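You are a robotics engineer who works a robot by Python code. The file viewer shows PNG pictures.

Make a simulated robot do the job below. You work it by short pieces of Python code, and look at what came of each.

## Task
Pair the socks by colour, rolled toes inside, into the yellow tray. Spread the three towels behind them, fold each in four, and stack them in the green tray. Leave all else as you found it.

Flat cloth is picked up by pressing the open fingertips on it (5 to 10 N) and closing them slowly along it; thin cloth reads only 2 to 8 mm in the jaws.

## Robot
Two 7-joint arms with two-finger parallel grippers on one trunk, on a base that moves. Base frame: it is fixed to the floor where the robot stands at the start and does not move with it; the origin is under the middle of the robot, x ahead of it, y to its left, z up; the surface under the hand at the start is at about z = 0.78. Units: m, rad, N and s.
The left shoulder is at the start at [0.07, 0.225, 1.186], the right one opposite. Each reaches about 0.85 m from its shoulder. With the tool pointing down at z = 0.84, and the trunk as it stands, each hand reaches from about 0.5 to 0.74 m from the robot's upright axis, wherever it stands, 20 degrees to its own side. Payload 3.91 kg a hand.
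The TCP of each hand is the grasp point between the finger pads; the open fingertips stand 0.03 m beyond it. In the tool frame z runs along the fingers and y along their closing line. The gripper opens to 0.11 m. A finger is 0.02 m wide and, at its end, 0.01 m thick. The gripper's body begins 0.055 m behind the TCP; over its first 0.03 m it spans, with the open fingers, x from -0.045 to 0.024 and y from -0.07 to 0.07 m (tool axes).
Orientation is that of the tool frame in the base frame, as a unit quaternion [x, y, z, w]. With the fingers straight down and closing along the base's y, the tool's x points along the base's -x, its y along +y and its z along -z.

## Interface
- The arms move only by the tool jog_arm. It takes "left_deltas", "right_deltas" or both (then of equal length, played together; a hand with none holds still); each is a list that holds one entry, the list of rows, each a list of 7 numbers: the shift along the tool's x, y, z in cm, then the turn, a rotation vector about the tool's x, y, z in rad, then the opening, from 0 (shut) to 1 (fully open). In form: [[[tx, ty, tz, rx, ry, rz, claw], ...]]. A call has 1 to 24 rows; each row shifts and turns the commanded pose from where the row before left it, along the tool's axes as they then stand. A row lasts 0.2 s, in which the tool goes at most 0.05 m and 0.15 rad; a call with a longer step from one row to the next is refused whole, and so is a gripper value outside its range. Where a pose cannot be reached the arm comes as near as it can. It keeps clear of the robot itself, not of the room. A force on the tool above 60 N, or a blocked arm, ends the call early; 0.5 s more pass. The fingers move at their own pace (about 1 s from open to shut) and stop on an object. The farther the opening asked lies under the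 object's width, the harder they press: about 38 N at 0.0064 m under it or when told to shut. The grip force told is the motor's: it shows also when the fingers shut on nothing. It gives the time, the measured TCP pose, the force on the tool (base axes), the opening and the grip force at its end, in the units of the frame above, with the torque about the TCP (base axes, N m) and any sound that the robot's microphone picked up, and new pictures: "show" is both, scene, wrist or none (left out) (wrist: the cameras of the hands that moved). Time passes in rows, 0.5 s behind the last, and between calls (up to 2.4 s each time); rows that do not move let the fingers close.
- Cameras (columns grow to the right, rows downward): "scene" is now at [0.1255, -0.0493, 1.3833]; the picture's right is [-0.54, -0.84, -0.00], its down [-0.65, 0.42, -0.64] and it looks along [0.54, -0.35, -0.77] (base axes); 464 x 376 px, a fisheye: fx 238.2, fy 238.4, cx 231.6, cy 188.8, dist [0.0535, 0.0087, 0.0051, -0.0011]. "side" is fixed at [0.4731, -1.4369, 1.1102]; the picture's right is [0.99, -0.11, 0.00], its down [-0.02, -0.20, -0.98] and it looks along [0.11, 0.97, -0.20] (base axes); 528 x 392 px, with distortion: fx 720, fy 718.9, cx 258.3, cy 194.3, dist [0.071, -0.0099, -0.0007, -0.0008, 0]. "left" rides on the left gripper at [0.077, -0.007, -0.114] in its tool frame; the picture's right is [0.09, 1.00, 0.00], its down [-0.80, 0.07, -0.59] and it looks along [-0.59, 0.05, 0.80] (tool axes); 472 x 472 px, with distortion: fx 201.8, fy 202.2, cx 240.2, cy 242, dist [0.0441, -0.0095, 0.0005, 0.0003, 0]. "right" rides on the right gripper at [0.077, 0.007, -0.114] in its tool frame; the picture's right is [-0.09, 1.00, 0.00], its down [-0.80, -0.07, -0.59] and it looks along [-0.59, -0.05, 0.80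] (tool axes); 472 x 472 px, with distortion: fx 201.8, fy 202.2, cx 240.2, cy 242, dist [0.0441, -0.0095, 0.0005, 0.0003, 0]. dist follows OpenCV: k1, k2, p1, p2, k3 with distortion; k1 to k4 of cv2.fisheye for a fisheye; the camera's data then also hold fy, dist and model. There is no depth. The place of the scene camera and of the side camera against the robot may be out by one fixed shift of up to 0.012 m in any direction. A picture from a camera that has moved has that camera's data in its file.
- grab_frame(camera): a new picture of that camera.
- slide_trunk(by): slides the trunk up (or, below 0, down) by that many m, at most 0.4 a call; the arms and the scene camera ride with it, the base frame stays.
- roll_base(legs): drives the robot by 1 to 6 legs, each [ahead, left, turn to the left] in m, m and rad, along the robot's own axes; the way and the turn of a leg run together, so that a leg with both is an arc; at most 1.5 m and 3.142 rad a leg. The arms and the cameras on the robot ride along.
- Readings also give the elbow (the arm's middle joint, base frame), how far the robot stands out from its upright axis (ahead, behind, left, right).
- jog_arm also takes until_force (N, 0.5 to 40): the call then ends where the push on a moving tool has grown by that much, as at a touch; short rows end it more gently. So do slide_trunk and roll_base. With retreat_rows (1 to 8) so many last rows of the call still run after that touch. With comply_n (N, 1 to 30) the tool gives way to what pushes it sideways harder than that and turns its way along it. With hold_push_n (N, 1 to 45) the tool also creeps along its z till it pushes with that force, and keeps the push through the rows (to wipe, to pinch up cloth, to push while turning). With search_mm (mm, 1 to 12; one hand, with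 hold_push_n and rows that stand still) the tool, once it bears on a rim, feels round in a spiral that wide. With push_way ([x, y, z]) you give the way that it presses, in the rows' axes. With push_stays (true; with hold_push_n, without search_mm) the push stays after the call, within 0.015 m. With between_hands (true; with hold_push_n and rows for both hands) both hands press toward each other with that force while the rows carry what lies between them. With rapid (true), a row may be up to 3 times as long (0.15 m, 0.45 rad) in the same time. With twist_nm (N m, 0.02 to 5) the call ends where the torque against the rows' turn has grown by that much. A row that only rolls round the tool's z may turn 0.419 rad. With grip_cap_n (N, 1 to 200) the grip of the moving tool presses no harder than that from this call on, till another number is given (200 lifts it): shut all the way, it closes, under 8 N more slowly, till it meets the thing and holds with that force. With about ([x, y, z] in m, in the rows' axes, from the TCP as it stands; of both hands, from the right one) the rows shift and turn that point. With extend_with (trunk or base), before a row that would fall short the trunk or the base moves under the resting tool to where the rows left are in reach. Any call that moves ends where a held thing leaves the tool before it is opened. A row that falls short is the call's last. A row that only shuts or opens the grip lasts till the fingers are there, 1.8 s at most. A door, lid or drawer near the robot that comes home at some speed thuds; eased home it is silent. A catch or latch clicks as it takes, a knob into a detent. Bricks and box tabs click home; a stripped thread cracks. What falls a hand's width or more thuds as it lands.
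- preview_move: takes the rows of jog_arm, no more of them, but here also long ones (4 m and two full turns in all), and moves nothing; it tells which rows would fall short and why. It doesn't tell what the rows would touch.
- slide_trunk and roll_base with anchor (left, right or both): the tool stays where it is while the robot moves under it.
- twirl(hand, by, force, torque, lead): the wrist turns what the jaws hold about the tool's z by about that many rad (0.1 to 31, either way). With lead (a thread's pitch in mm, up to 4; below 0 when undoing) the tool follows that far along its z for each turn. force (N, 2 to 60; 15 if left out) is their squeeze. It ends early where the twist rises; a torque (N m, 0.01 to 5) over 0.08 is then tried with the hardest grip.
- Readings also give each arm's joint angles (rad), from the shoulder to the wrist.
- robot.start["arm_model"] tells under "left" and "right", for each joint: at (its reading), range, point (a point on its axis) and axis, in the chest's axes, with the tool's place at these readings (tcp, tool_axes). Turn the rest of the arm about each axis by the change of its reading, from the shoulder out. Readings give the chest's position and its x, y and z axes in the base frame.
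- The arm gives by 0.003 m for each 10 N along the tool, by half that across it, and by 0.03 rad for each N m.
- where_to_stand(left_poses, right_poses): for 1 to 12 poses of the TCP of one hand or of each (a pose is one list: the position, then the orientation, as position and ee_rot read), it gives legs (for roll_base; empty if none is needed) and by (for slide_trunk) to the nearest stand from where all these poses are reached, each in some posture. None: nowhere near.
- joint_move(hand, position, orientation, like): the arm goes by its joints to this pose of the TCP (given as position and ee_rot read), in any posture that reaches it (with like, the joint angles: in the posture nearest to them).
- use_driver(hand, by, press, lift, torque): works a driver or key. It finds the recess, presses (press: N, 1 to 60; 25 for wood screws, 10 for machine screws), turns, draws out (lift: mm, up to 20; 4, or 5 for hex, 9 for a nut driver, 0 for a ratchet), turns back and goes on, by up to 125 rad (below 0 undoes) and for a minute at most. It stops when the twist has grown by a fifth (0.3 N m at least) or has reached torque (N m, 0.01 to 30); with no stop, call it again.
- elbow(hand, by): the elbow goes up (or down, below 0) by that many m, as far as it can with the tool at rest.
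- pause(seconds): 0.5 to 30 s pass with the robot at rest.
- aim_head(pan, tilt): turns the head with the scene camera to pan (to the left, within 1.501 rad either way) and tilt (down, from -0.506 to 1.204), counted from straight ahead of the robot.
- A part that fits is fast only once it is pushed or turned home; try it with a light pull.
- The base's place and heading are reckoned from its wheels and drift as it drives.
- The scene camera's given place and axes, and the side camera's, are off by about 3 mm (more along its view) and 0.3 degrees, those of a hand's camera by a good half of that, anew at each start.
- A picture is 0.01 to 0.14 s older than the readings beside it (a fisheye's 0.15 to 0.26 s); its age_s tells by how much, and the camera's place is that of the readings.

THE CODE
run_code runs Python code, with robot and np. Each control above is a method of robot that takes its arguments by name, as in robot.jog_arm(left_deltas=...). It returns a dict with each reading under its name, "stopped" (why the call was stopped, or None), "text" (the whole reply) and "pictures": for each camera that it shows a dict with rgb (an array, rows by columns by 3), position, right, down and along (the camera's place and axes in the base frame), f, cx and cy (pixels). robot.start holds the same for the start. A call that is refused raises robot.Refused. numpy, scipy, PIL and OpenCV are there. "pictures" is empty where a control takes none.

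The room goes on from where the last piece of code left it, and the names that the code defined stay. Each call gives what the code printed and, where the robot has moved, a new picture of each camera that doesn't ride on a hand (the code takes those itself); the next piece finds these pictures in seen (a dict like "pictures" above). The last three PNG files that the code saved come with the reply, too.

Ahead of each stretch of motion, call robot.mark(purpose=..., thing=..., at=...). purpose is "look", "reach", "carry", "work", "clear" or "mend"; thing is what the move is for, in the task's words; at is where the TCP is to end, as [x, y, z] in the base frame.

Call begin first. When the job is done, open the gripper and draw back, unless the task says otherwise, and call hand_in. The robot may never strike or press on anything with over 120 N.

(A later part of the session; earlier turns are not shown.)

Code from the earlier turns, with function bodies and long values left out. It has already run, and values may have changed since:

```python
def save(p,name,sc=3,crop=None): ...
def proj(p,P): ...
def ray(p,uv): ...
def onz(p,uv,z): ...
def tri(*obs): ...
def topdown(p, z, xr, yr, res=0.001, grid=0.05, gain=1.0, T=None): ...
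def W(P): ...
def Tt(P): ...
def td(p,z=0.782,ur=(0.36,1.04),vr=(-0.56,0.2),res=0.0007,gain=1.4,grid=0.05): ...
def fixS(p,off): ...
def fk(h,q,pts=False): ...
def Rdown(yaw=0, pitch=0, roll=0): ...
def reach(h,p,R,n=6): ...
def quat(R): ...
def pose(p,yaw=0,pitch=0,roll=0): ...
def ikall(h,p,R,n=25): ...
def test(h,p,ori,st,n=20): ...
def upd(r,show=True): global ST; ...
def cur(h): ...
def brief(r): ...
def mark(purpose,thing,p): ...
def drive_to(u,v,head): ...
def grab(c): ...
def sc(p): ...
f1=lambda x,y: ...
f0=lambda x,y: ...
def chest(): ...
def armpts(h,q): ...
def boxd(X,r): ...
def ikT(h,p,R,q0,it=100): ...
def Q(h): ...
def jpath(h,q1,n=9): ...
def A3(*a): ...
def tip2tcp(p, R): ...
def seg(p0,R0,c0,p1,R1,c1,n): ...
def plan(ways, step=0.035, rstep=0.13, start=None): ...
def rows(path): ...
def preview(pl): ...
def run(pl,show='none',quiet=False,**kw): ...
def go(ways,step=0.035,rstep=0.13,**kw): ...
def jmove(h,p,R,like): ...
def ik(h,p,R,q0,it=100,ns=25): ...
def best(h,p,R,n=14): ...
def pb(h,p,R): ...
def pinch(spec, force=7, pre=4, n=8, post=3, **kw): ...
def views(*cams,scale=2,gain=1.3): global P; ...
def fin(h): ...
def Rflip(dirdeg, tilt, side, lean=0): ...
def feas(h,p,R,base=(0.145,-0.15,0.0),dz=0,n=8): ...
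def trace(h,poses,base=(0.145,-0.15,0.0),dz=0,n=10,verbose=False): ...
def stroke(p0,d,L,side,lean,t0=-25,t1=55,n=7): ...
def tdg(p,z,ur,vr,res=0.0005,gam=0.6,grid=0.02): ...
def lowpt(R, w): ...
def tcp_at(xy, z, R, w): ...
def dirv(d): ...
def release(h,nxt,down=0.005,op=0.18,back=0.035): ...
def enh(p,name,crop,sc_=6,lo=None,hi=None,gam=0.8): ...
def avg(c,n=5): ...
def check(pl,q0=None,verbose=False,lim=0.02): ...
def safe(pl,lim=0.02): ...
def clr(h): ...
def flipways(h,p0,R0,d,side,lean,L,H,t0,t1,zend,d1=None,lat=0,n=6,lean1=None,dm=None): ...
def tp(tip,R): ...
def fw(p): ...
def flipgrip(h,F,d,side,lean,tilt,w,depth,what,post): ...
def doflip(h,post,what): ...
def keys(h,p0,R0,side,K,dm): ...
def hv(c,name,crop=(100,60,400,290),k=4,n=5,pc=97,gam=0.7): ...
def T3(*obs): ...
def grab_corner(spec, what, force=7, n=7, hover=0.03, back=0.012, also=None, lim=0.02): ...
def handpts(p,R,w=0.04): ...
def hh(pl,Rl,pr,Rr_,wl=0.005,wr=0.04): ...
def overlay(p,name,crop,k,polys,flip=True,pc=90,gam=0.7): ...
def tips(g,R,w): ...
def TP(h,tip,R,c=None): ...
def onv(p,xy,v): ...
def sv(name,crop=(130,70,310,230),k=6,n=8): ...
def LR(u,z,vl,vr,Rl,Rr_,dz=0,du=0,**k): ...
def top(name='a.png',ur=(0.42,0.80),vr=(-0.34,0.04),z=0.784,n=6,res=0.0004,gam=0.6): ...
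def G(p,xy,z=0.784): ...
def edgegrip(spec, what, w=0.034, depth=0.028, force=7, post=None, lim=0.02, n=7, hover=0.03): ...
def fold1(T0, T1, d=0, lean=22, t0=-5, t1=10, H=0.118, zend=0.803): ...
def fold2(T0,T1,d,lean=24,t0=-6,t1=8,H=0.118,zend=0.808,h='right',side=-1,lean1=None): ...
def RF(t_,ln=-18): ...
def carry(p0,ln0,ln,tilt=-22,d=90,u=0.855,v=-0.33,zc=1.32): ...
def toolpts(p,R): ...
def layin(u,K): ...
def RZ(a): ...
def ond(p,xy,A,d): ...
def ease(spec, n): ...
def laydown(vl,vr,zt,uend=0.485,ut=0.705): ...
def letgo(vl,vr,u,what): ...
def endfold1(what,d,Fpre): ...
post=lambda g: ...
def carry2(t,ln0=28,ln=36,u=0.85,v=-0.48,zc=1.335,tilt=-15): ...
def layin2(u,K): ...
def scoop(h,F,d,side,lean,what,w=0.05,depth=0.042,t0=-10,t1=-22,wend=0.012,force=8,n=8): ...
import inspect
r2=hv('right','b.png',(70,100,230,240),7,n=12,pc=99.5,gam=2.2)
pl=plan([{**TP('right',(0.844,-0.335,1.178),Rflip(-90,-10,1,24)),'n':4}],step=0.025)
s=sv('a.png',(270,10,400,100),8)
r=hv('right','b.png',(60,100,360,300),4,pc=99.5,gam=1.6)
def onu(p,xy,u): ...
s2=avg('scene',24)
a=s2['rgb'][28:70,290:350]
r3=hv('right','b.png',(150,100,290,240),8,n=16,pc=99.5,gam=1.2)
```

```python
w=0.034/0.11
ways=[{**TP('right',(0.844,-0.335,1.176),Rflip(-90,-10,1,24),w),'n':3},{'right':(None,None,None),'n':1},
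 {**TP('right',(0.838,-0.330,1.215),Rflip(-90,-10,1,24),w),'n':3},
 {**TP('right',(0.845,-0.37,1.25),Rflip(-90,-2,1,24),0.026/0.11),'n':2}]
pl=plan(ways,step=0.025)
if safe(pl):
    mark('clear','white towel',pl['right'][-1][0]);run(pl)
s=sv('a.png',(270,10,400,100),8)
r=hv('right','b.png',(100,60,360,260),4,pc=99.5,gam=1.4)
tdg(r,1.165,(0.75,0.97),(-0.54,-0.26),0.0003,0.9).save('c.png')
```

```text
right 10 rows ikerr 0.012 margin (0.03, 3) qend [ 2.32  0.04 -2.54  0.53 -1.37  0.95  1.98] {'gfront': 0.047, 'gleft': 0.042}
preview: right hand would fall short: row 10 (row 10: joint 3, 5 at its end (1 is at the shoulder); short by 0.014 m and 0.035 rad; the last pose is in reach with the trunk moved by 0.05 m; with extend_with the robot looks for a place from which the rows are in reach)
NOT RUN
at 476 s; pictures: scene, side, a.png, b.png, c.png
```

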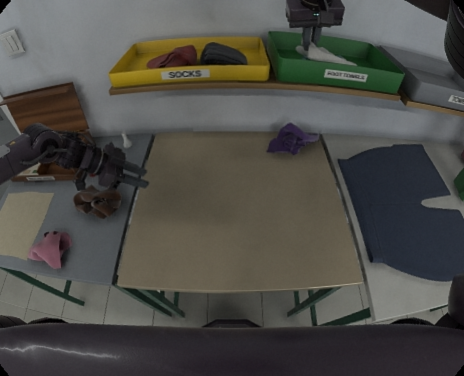

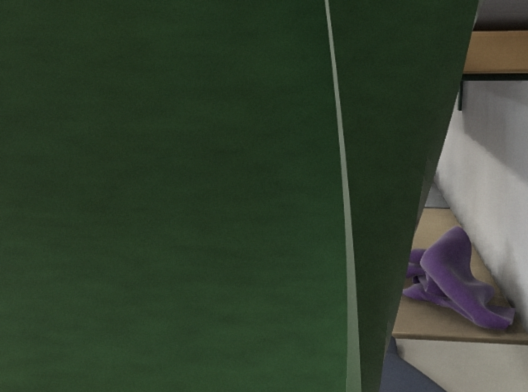

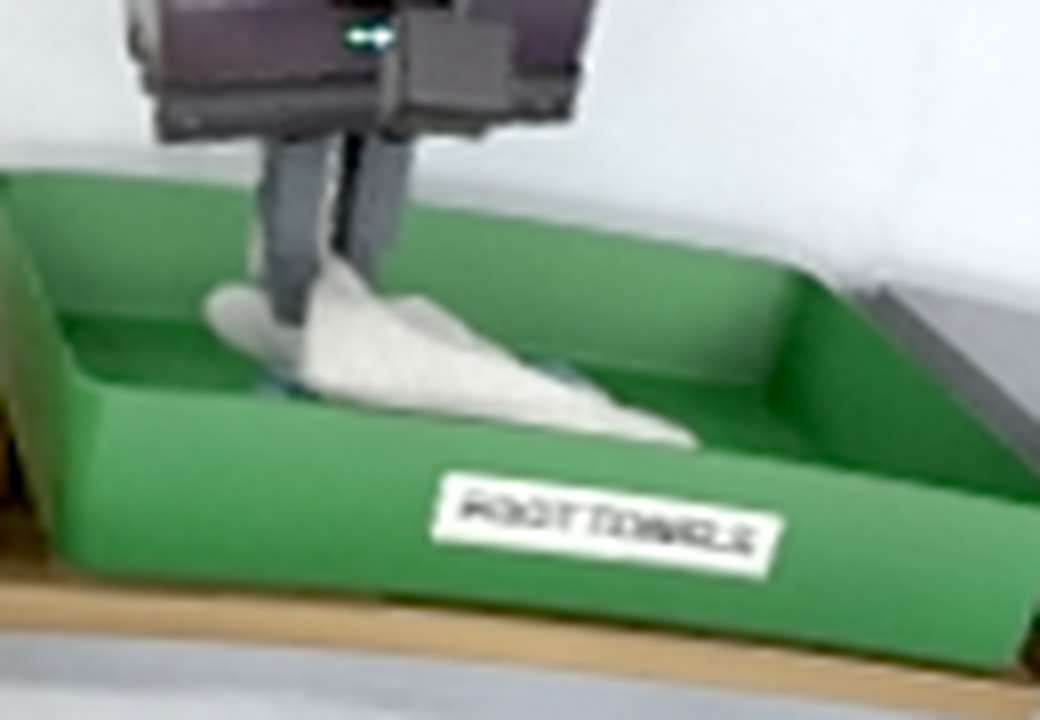

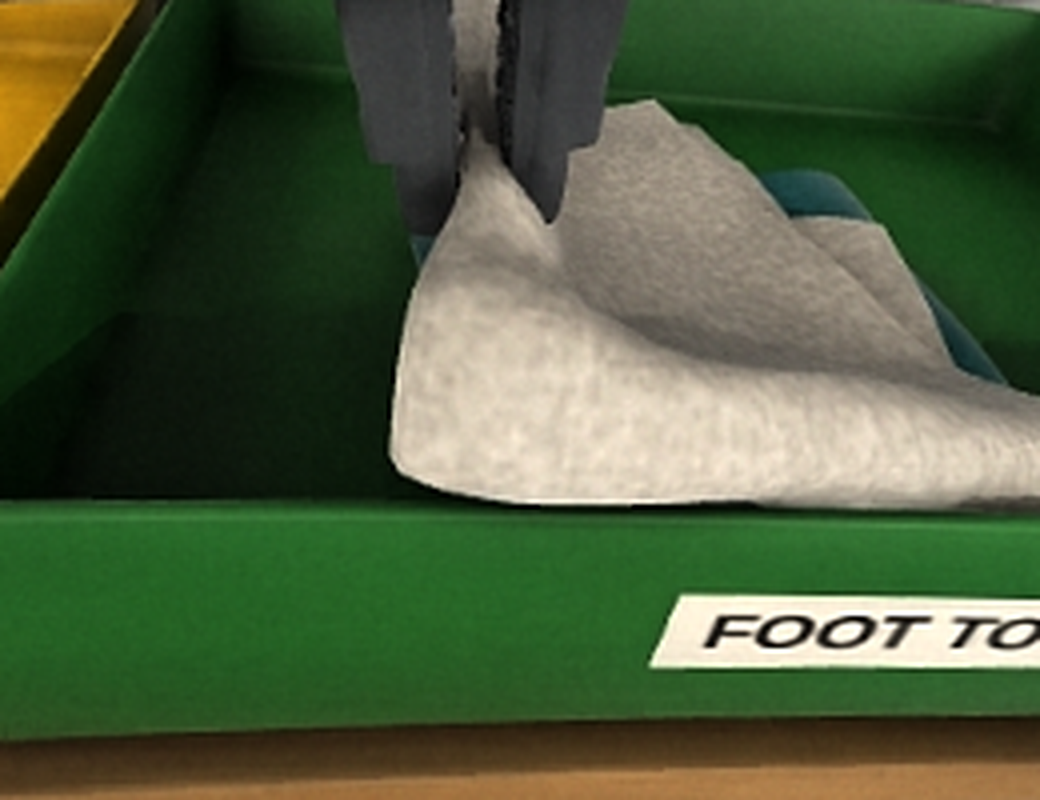

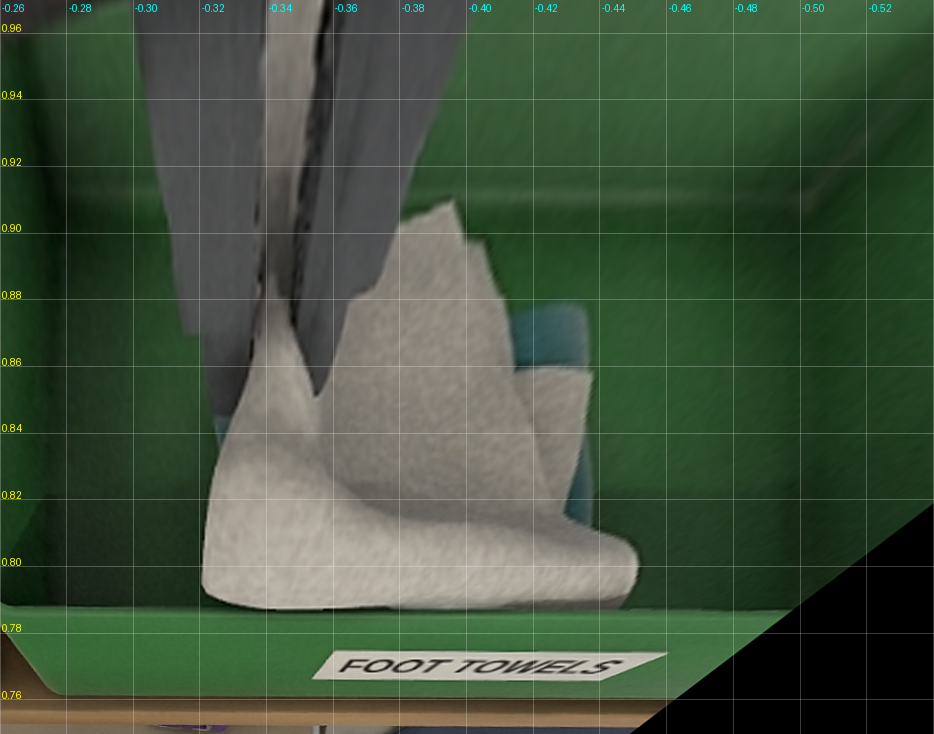

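```python
w=0.034/0.11
ways=[{**TP('right',(0.844,-0.336,1.176),Rflip(-90,-10,1,24),w),'n':3},{'right':(None,None,None),'n':1},
 {**TP('right',(0.835,-0.330,1.21),Rflip(-90,-12,1,27),w),'n':3},
 {**TP('right',(0.84,-0.345,1.24),Rflip(-90,-10,1,31),w),'n':2}]
pl=plan(ways,step=0.025)
if safe(pl):
    mark('clear','white towel',pl['right'][-1][0]);run(pl)
s=sv('a.png',(270,10,400,100),8)
r=hv('right','b.png',(100,60,360,260),4,pc=99.5,gam=1.4)
tdg(r,1.165,(0.75,0.97),(-0.54,-0.26),0.0003,0.9).save('c.png')
```

```text
right 9 rows ikerr 0.0001 margin (0.15, 5) qend [ 2.42  0.15 -2.33  0.91 -1.29  0.56  2.2 ] {'gfront': 0.047, 'gleft': 0.042}
preview: every row is in reach
t 477.9 stopped None
  left [0.6733 0.1039 0.9082] z [ 0.22 -0.63 -0.75] y [ 0.94  0.34 -0.  ] F [-1.1  2.5 -1.5] w 0.0347 g 0.0 q [1.721, 1.215, -1.984, 1.716, -0.703, 0.469, 0.99] el [0.34 0.35 1.19]
  right [ 0.8242 -0.3409  1.2656] z [ 0.52 -0.14 -0.84] y [-0.    0.99 -0.17] F [-0.4  1.1 -1.4] w 0.0335 g 0.0 q [2.384, 0.176, -2.196, 0.874, -1.382, 0.452, 2.129] el [ 0.43 -0.41  1.39]
   ["right joints allow a turn about the tool's z of: [0.873, -5.411]"]
at 478 s; pictures: scene, side, a.png, b.png, c.png
```

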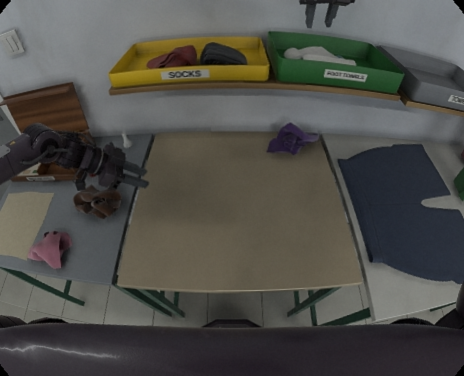

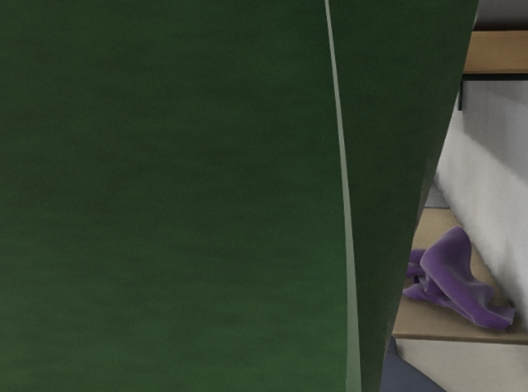

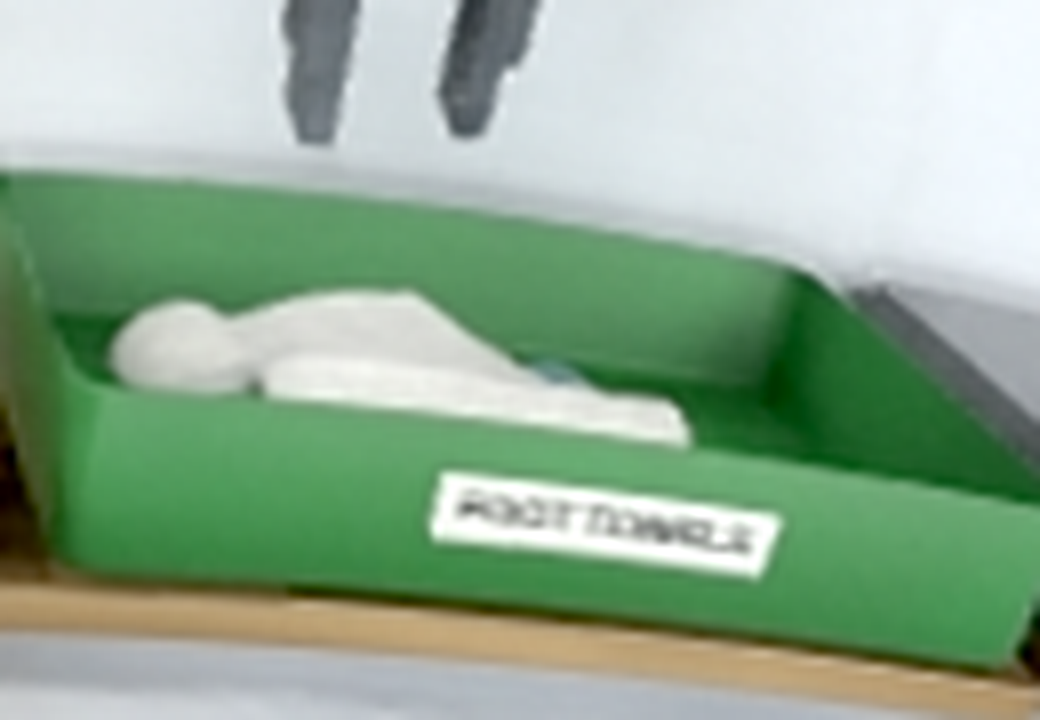

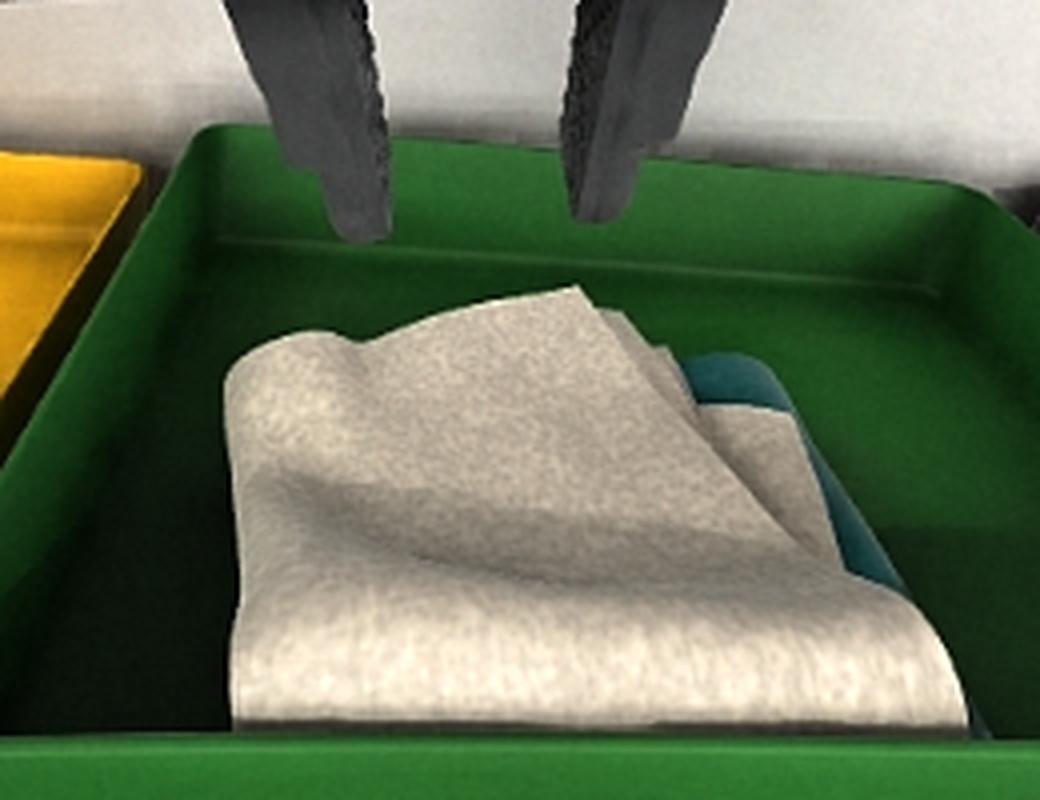

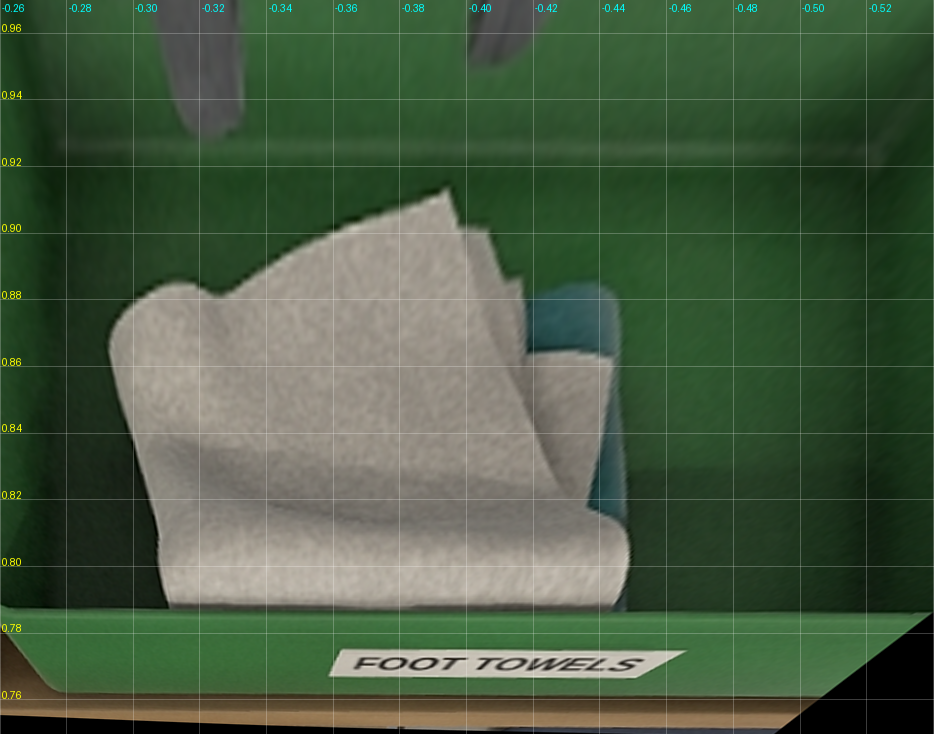

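```python
r4=hv('right','b.png',(140,140,230,210),12,n=16,pc=99.5,gam=1.6)
r3b=dict(r3);a=r3['rgb'][150:230,110:210][::-1,::-1];save((np.clip(a/np.percentile(a,99.5),0,1)**1.6*255).astype(np.uint8),'a.png',11)
r3b['px']=lambda x,y:(210-0.5-x/11,230-0.5-y/11)
s2=avg('scene',24)
a=s2['rgb'][40:70,310:360]
save((np.clip(a/np.percentile(a,99.7),0,1)**1.6*255).astype(np.uint8),'c.png',20);s2['px']=lambda x,y:(310+x/20-0.5,40+y/20-0.5)
print(Tt(r4['position']),Tt(r3['position']))
```

```text
[ 0.69894103 -0.3257016   1.3227    ] [ 0.71479494 -0.31140358  1.2767    ]
at 478 s; pictures: b.png, a.png, c.png
```

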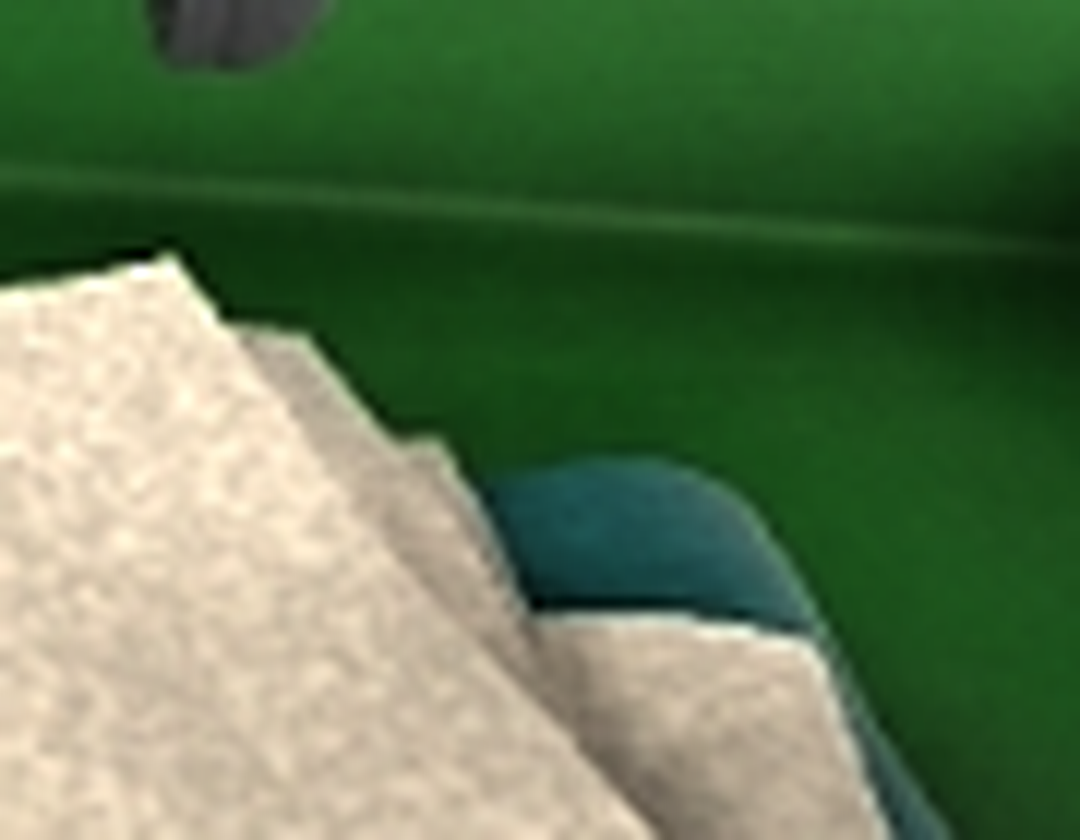

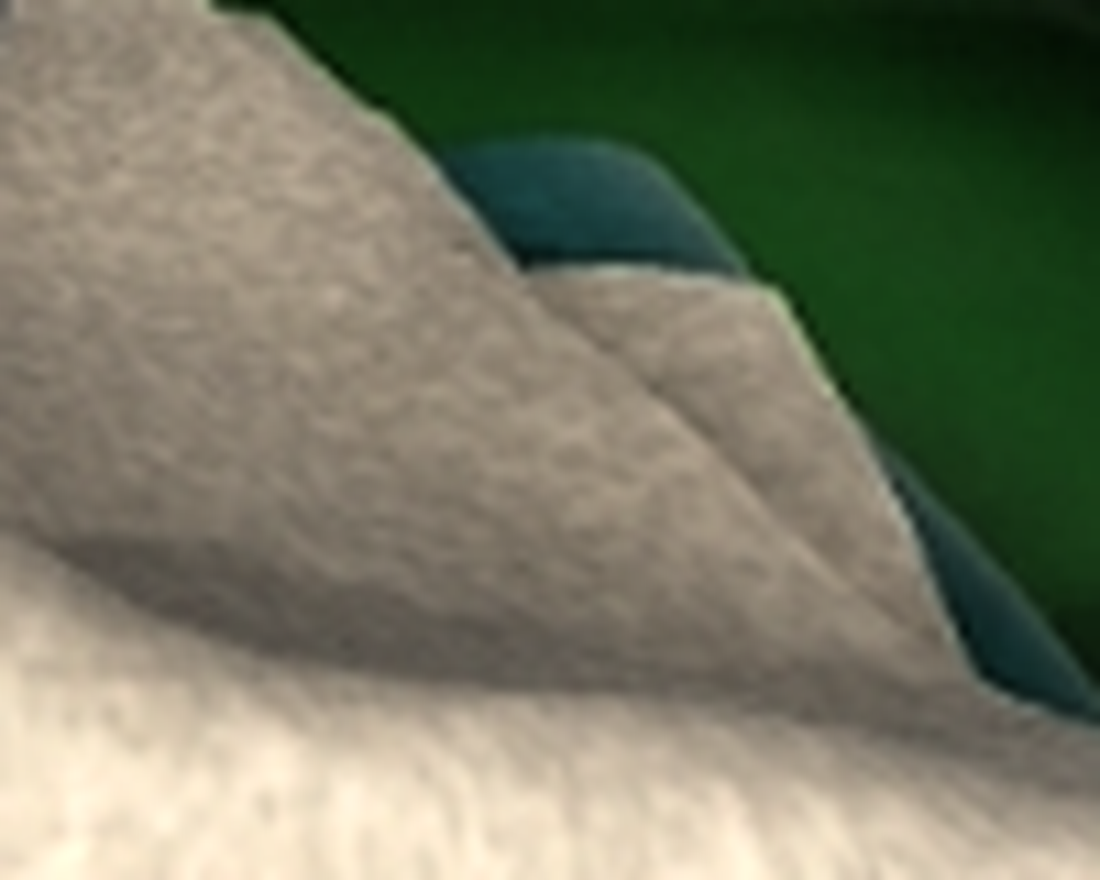

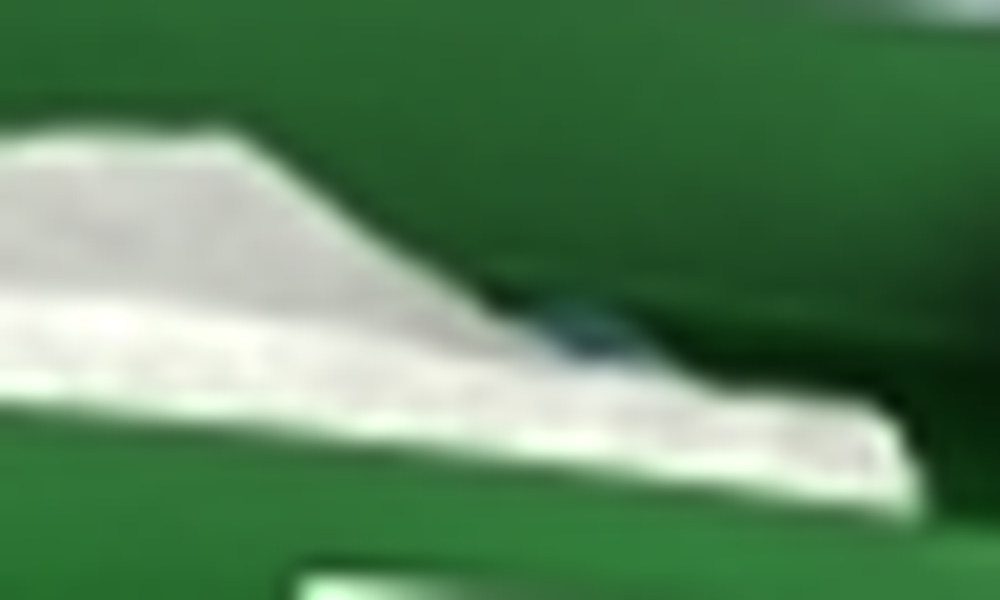

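```python
print('c1',T3((r4,(173,252)),(s2,(228,122))))
print('c2',T3((r4,(305,335)),(r3b,(270,17))))
print('c3',T3((r4,(438,437)),(r3b,(387,113))))
print('c4',T3((r4,(818,645)),(r3b,(778,288))))
print('teal',T3((r4,(735,490)),(r3b,(655,157))),T3((r4,(640,455)),(s2,(570,298))))
print('c4 edge',T3((r4,(660,610)),(r3b,(630,262))))
for z in (1.155,1.16,1.165): print(z,G(r4,(305,335),z),G(r4,(438,437),z),G(r4,(525,612),z),G(r4,(818,645),z))
```

```text
c1 (array([ 0.9073, -0.3919,  1.1698]), array([0.0003, 0.0003]))
c2 (array([ 0.9074, -0.4092,  1.1592]), array([0.0009, 0.0009]))
c3 (array([ 0.9056, -0.4253,  1.1487]), array([0.0003, 0.0003]))
c4 (array([ 0.8791, -0.4563,  1.1486]), array([0.0001, 0.0001]))
teal (array([ 0.9089, -0.4615,  1.1421]), array([0.0008, 0.0008])) (array([ 0.8991, -0.4436,  1.1537]), array([0.0006, 0.0006]))
c4 edge (array([ 0.8805, -0.4404,  1.1501]), array([0.0004, 0.0004]))
1.155 [ 0.9138 -0.411   1.155 ] [ 0.8985 -0.4216  1.155 ] [ 0.8746 -0.4231  1.155 ] [ 0.8724 -0.4516  1.155 ]
1.16 [ 0.9074 -0.4085  1.16  ] [ 0.8925 -0.4188  1.16  ] [ 0.8694 -0.4202  1.16  ] [ 0.8672 -0.4478  1.16  ]
1.165 [ 0.901  -0.4059  1.165 ] [ 0.8866 -0.4159  1.165 ] [ 0.8641 -0.4173  1.165 ] [ 0.862 -0.444  1.165]
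at 478 s; pictures: none, as the robot has not moved
```

```python
def fpose(u,vr,zr,w,tilt,lean):
    # pose so that the right finger's lowest inner corner is at (u,vr,zr)
    R=Rflip(-90,tilt,1,lean);y=R[:,1]*(-np.sign(R[1,1]));x=R[:,0]*(-np.sign(R[2,0]))
    return A3(u,vr,zr)-y*w/2-x*0.01-0.03*R[:,2],R
ln=32;w0=0.056
g0,R0=fpose(0.889,-0.425,1.153,w0,11,ln);g1,R1=fpose(0.889,-0.393,1.1555,0.006,11,ln)
ways=[{'right':(g0+A3(-0.012,0,0.04),R0,w0/0.11),'n':3},{'right':(g0+A3(-0.002,0,0.022),R0,None),'n':2}]
print(safe(plan(ways+[{'right':(g0,R0,None)},{'right':(g1,R1,0)},{'right':(g1+A3(-0.012,-0.03,0.006),R1,0)},{'right':(g1+A3(-0.012,-0.07,0.02),R1,0.3)}],step=0.025)))
```

```text
right 12 rows ikerr 0.0 margin (0.22, 5) qend [ 2.19  0.47 -2.17  0.72 -1.15  0.61  2.02] {'gfront': 0.025, 'gright': 0.042}
preview: every row is in reach
True
at 478 s; pictures: scene, side
```

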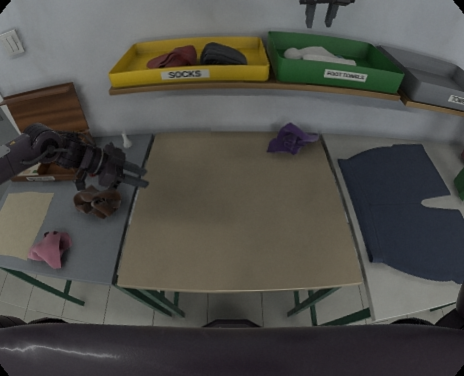

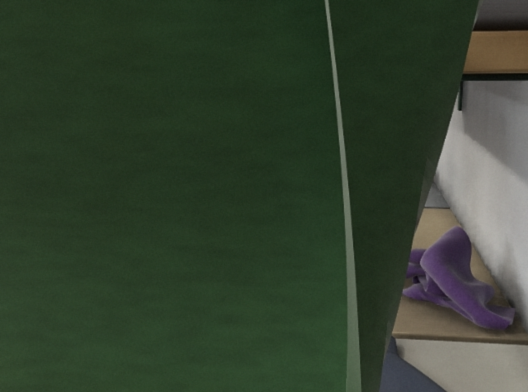

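```python
g0,R0=fpose(0.885,-0.426,1.153,w0,11,ln);g1,R1=fpose(0.885,-0.394,1.1555,0.006,11,ln)
ways=[{'right':(g0+A3(-0.012,0,0.04),R0,w0/0.11),'n':3},{'right':(g0+A3(-0.002,0,0.018),R0,None),'n':2},{'right':(g0,R0,None),'n':3}]
pl=plan(ways,step=0.025)
if safe(pl):
    mark('mend','white towel',g0);run(pl)
r=hv('right','b.png',(130,130,330,260),6,pc=99.5,gam=1.4)
s=sv('a.png',(290,20,390,90),10)
```

```text
right 9 rows ikerr 0.0 margin (0.22, 5) qend [ 2.16  0.44 -2.08  0.81 -1.12  0.5   2.15] {'gfront': 0.027}
preview: every row is in reach
t 480.1 stopped None
  left [0.6733 0.1036 0.9083] z [ 0.22 -0.63 -0.75] y [ 0.94  0.34 -0.  ] F [-0.7  2.8 -0.5] w 0.0347 g 0.1 q [1.719, 1.215, -1.984, 1.717, -0.702, 0.469, 0.988] el [0.34 0.35 1.19]
  right [ 0.8779 -0.4048  1.1881] z [ 0.53  0.16 -0.83] y [0.   0.98 0.19] F [-1.   1.4  0.6] w 0.0561 g 0.1 q [2.175, 0.443, -2.087, 0.846, -1.119, 0.492, 2.168] el [ 0.45 -0.49  1.33]
   ["right joints allow a turn about the tool's z of: [1.047, -5.411]"]
at 480 s; pictures: scene, side, b.png, a.png
```

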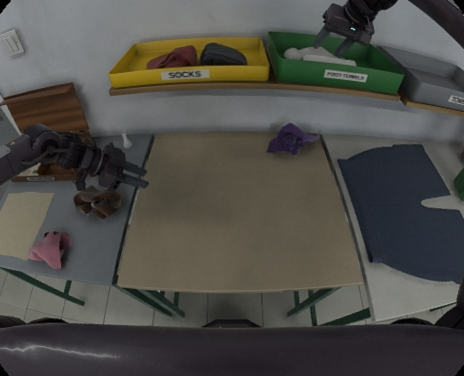

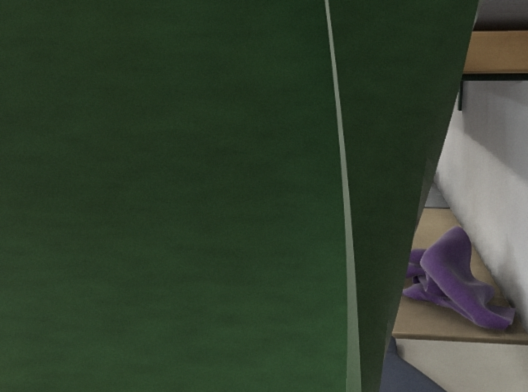

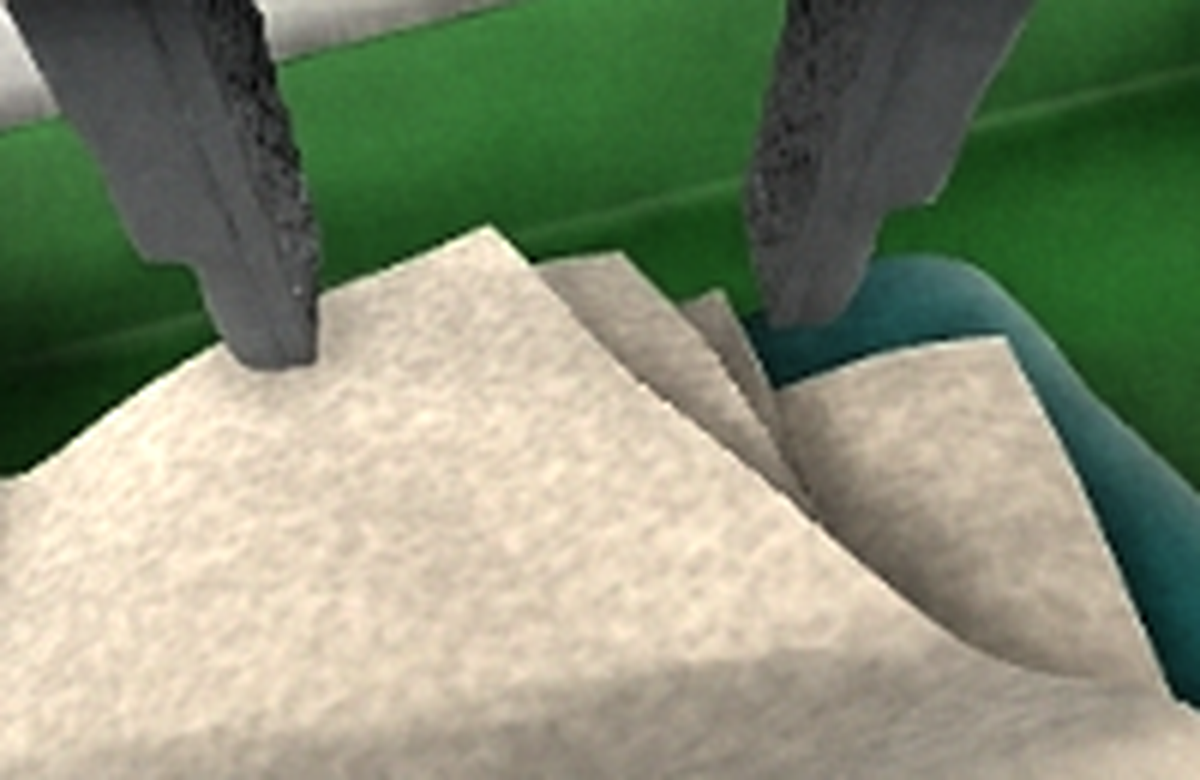

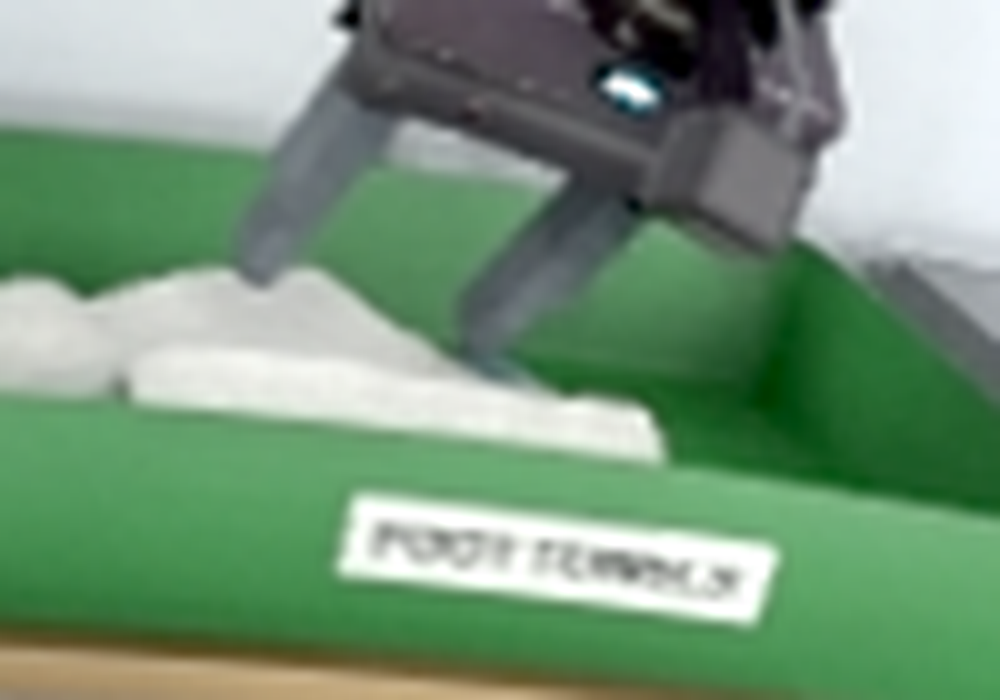

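```python
print('c1',T3((r4,(173,252)),(r,(490,226))))
print('c2',T3((r4,(305,335)),(r,(622,251))))
print('c3',T3((r4,(438,437)),(r,(722,290))))
print('c4',T3((r4,(818,645)),(r,(1005,337))))
print('c3c4',T3((r4,(528,612)),(r,(778,390))))
print('teal',T3((r4,(660,456)),(r,(930,255))))
g,R=cur('right');print([np.round(x,4) for x in tips(g,R,0.056)[0][0]],[np.round(x,4) for x in tips(g,R,0.056)[1][0]])
overlay(r,'b.png',(130,130,330,260),6,tips(g,R,0.056),pc=99.5,gam=1.4)
```

```text
c1 (array([ 0.9174, -0.3954,  1.1618]), array([0.0003, 0.0003]))
c2 (array([ 0.9211, -0.414 ,  1.1495]), array([0.0002, 0.0002]))
c3 (array([ 0.9098, -0.4271,  1.1454]), array([0.0001, 0.0001]))
c4 (array([ 0.8812, -0.458 ,  1.1466]), array([0.0001, 0.0001]))
c3c4 (array([ 0.8847, -0.4289,  1.1449]), array([0.0004, 0.0004]))
teal (array([ 0.9277, -0.4641,  1.1302]), array([0.0007, 0.0007]))
[array([ 0.9023, -0.4285,  1.163 ]), array([ 0.8853, -0.4265,  1.1526]), array([ 0.8853, -0.4363,  1.1507]), array([ 0.9022, -0.4384,  1.1611])] [array([ 0.9024, -0.3736,  1.1736]), array([ 0.8854, -0.3715,  1.1632]), array([ 0.8854, -0.3617,  1.1651]), array([ 0.9024, -0.3637,  1.1755])]
at 480 s; pictures: b.png
```

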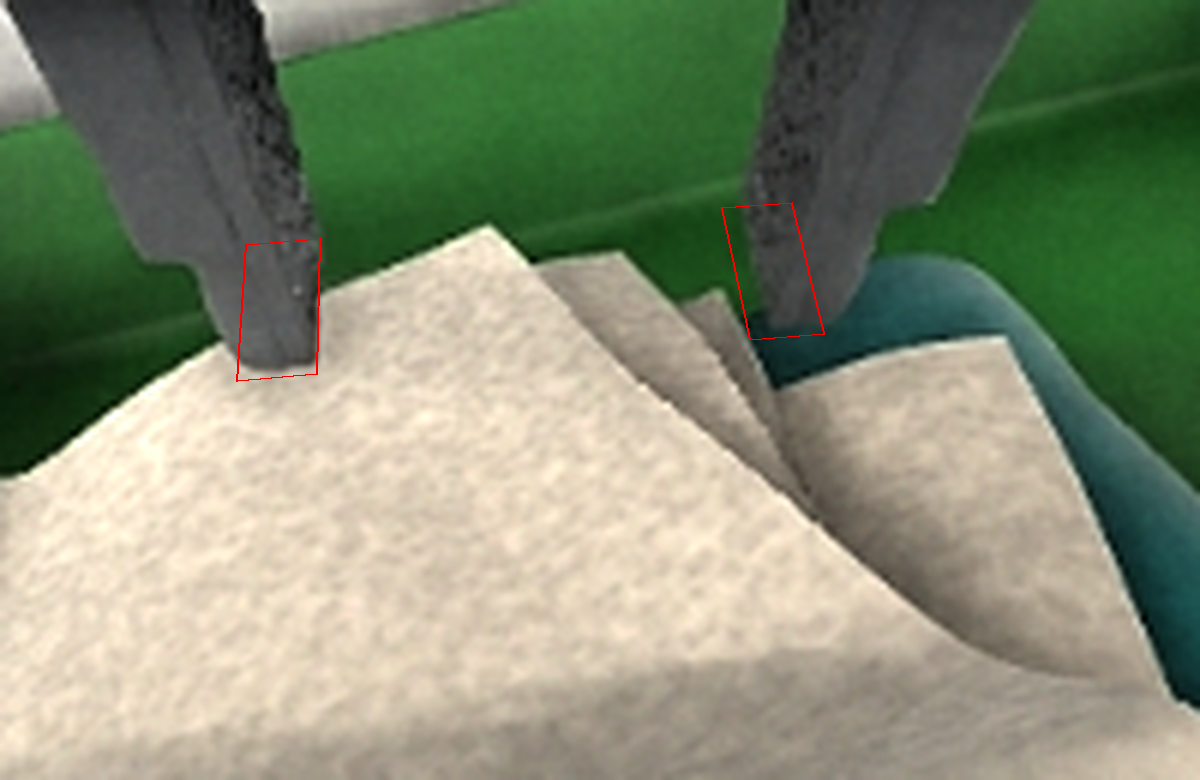

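```python
g0,R0=fpose(0.893,-0.431,1.1455,w0,11,ln);g1,R1=fpose(0.893,-0.401,1.1485,0.006,11,ln)
ways=[{'right':(g0,R0,None),'n':2},{'right':(None,None,None),'n':1}]
n=8
for k in range(1,n+1):
    wc=w0*(1-k/n);f=min(1,max(0,k-0.5)/n*w0/(w0-0.006));ways.append({'right':(g0+(g1-g0)*f,R0,wc/0.11)})
ways.append({'right':(g1,R0,0),'n':2})
pl=plan(ways,step=0.025)
if safe(pl):
    mark('mend','white towel',g1);run(pl)
r5=r
r=hv('right','b.png',(130,130,330,260),6,pc=99.5,gam=1.4)
s=sv('a.png',(290,20,390,90),10)
```

```text
right 13 rows ikerr 0.0 margin (0.35, 5) qend [ 2.12  0.42 -2.07  0.78 -1.12  0.49  2.13] {'gfront': 0.018}
preview: every row is in reach
NOT RUN
at 480 s; pictures: scene, side, b.png, a.png
```

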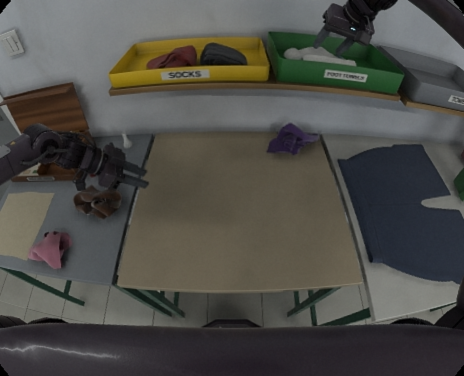

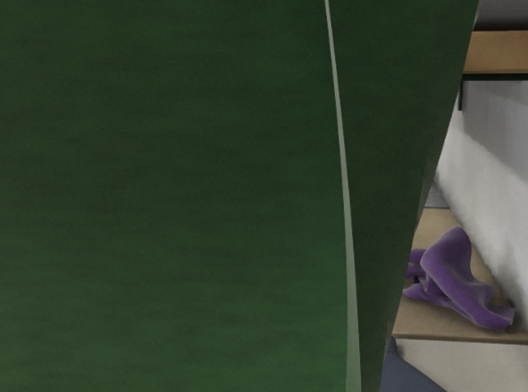

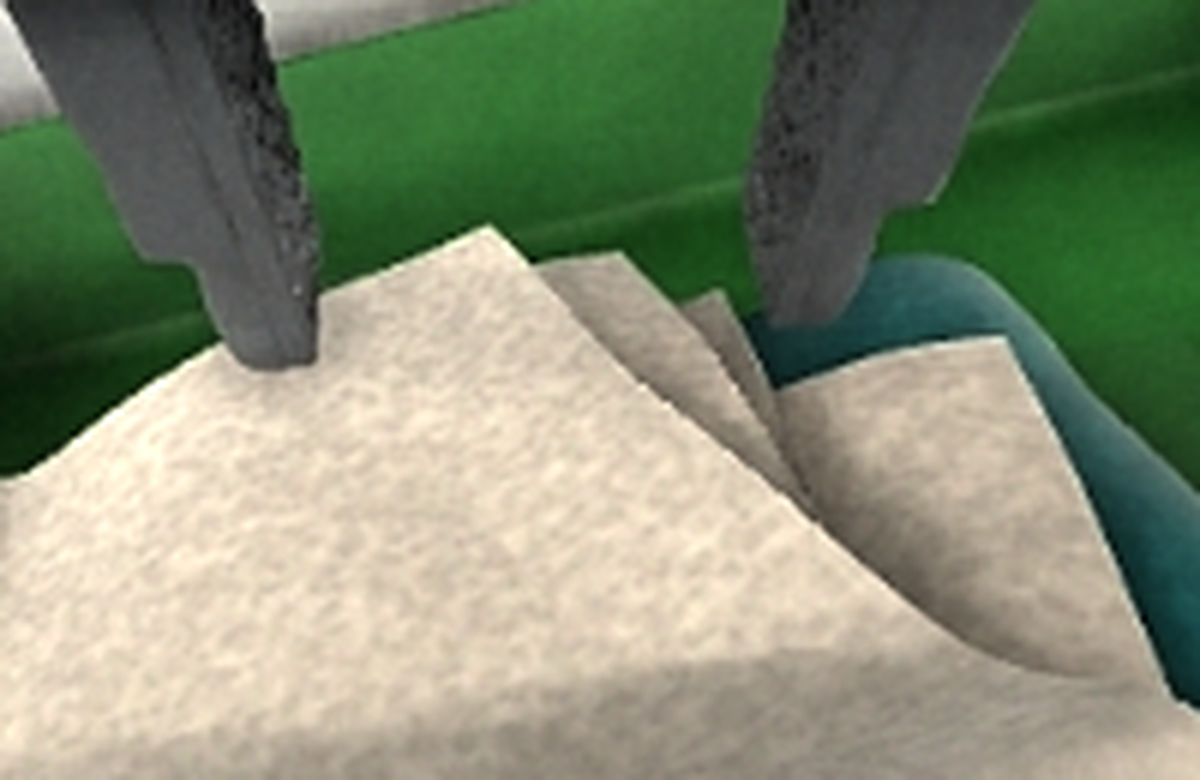

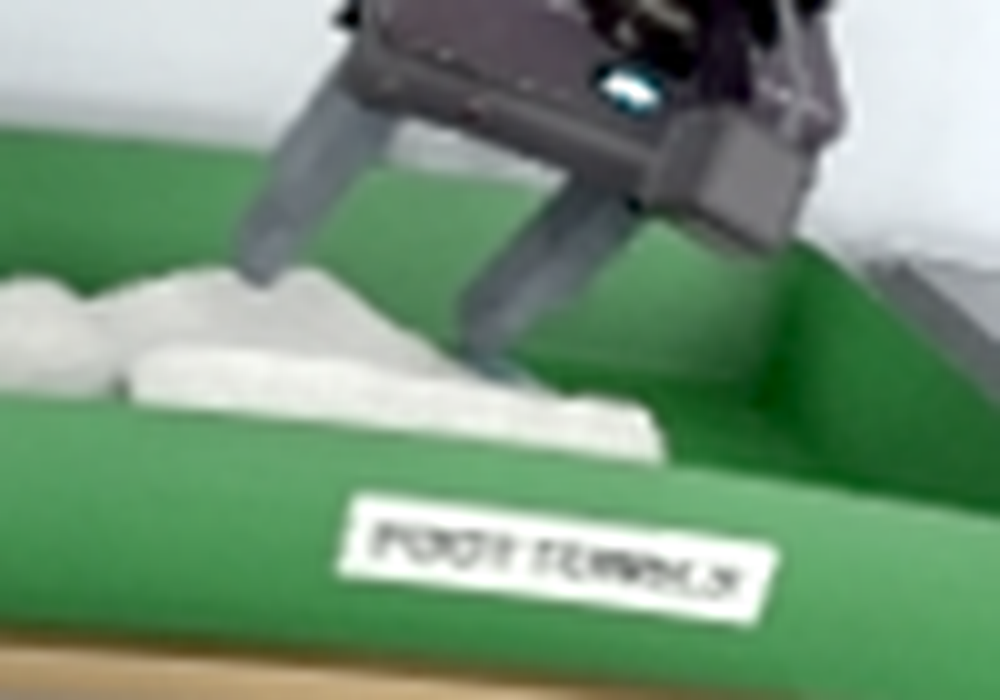

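```python
ln=30
g0,R0=fpose(0.893,-0.431,1.1455,w0,11,ln);g1,R1=fpose(0.893,-0.401,1.1485,0.006,11,ln)
ways=[{'right':(g0,R0,None),'n':2},{'right':(None,None,None),'n':1}]
n=8
for k in range(1,n+1):
    wc=w0*(1-k/n);f=min(1,max(0,k-0.5)/n*w0/(w0-0.006));ways.append({'right':(g0+(g1-g0)*f,R0,wc/0.11)})
ways.append({'right':(g1,R0,0),'n':2})
pl=plan(ways,step=0.025)
if safe(pl,0.015):
    mark('mend','white towel',g1);run(pl)
r5=r
r=hv('right','b.png',(130,130,330,260),6,pc=99.5,gam=1.4)
s=sv('a.png',(290,20,390,90),10)
```

```text
right 13 rows ikerr 0.0 margin (0.34, 5) qend [ 2.12  0.36 -2.15  0.69 -1.12  0.6   2.12] {'gfront': 0.023}
preview: every row is in reach
t 495.4 stopped None
  left [0.6733 0.1036 0.9082] z [ 0.22 -0.63 -0.75] y [ 0.94  0.34 -0.  ] F [-1.7  3.1 -0.1] w 0.0347 g 0.1 q [1.719, 1.215, -1.984, 1.717, -0.702, 0.469, 0.988] el [0.34 0.35 1.19]
  right [ 0.8862 -0.4037  1.1793] z [ 0.5   0.17 -0.85] y [-0.    0.98  0.19] F [-0.4  1.4  1.8] w 0.0071 g 8.5 q [2.135, 0.367, -2.124, 0.714, -1.136, 0.574, 2.119] el [ 0.46 -0.46  1.33]
   ["right joints allow a turn about the tool's z of: [1.396, -5.411]"]
at 495 s; pictures: scene, side, b.png, a.png
```

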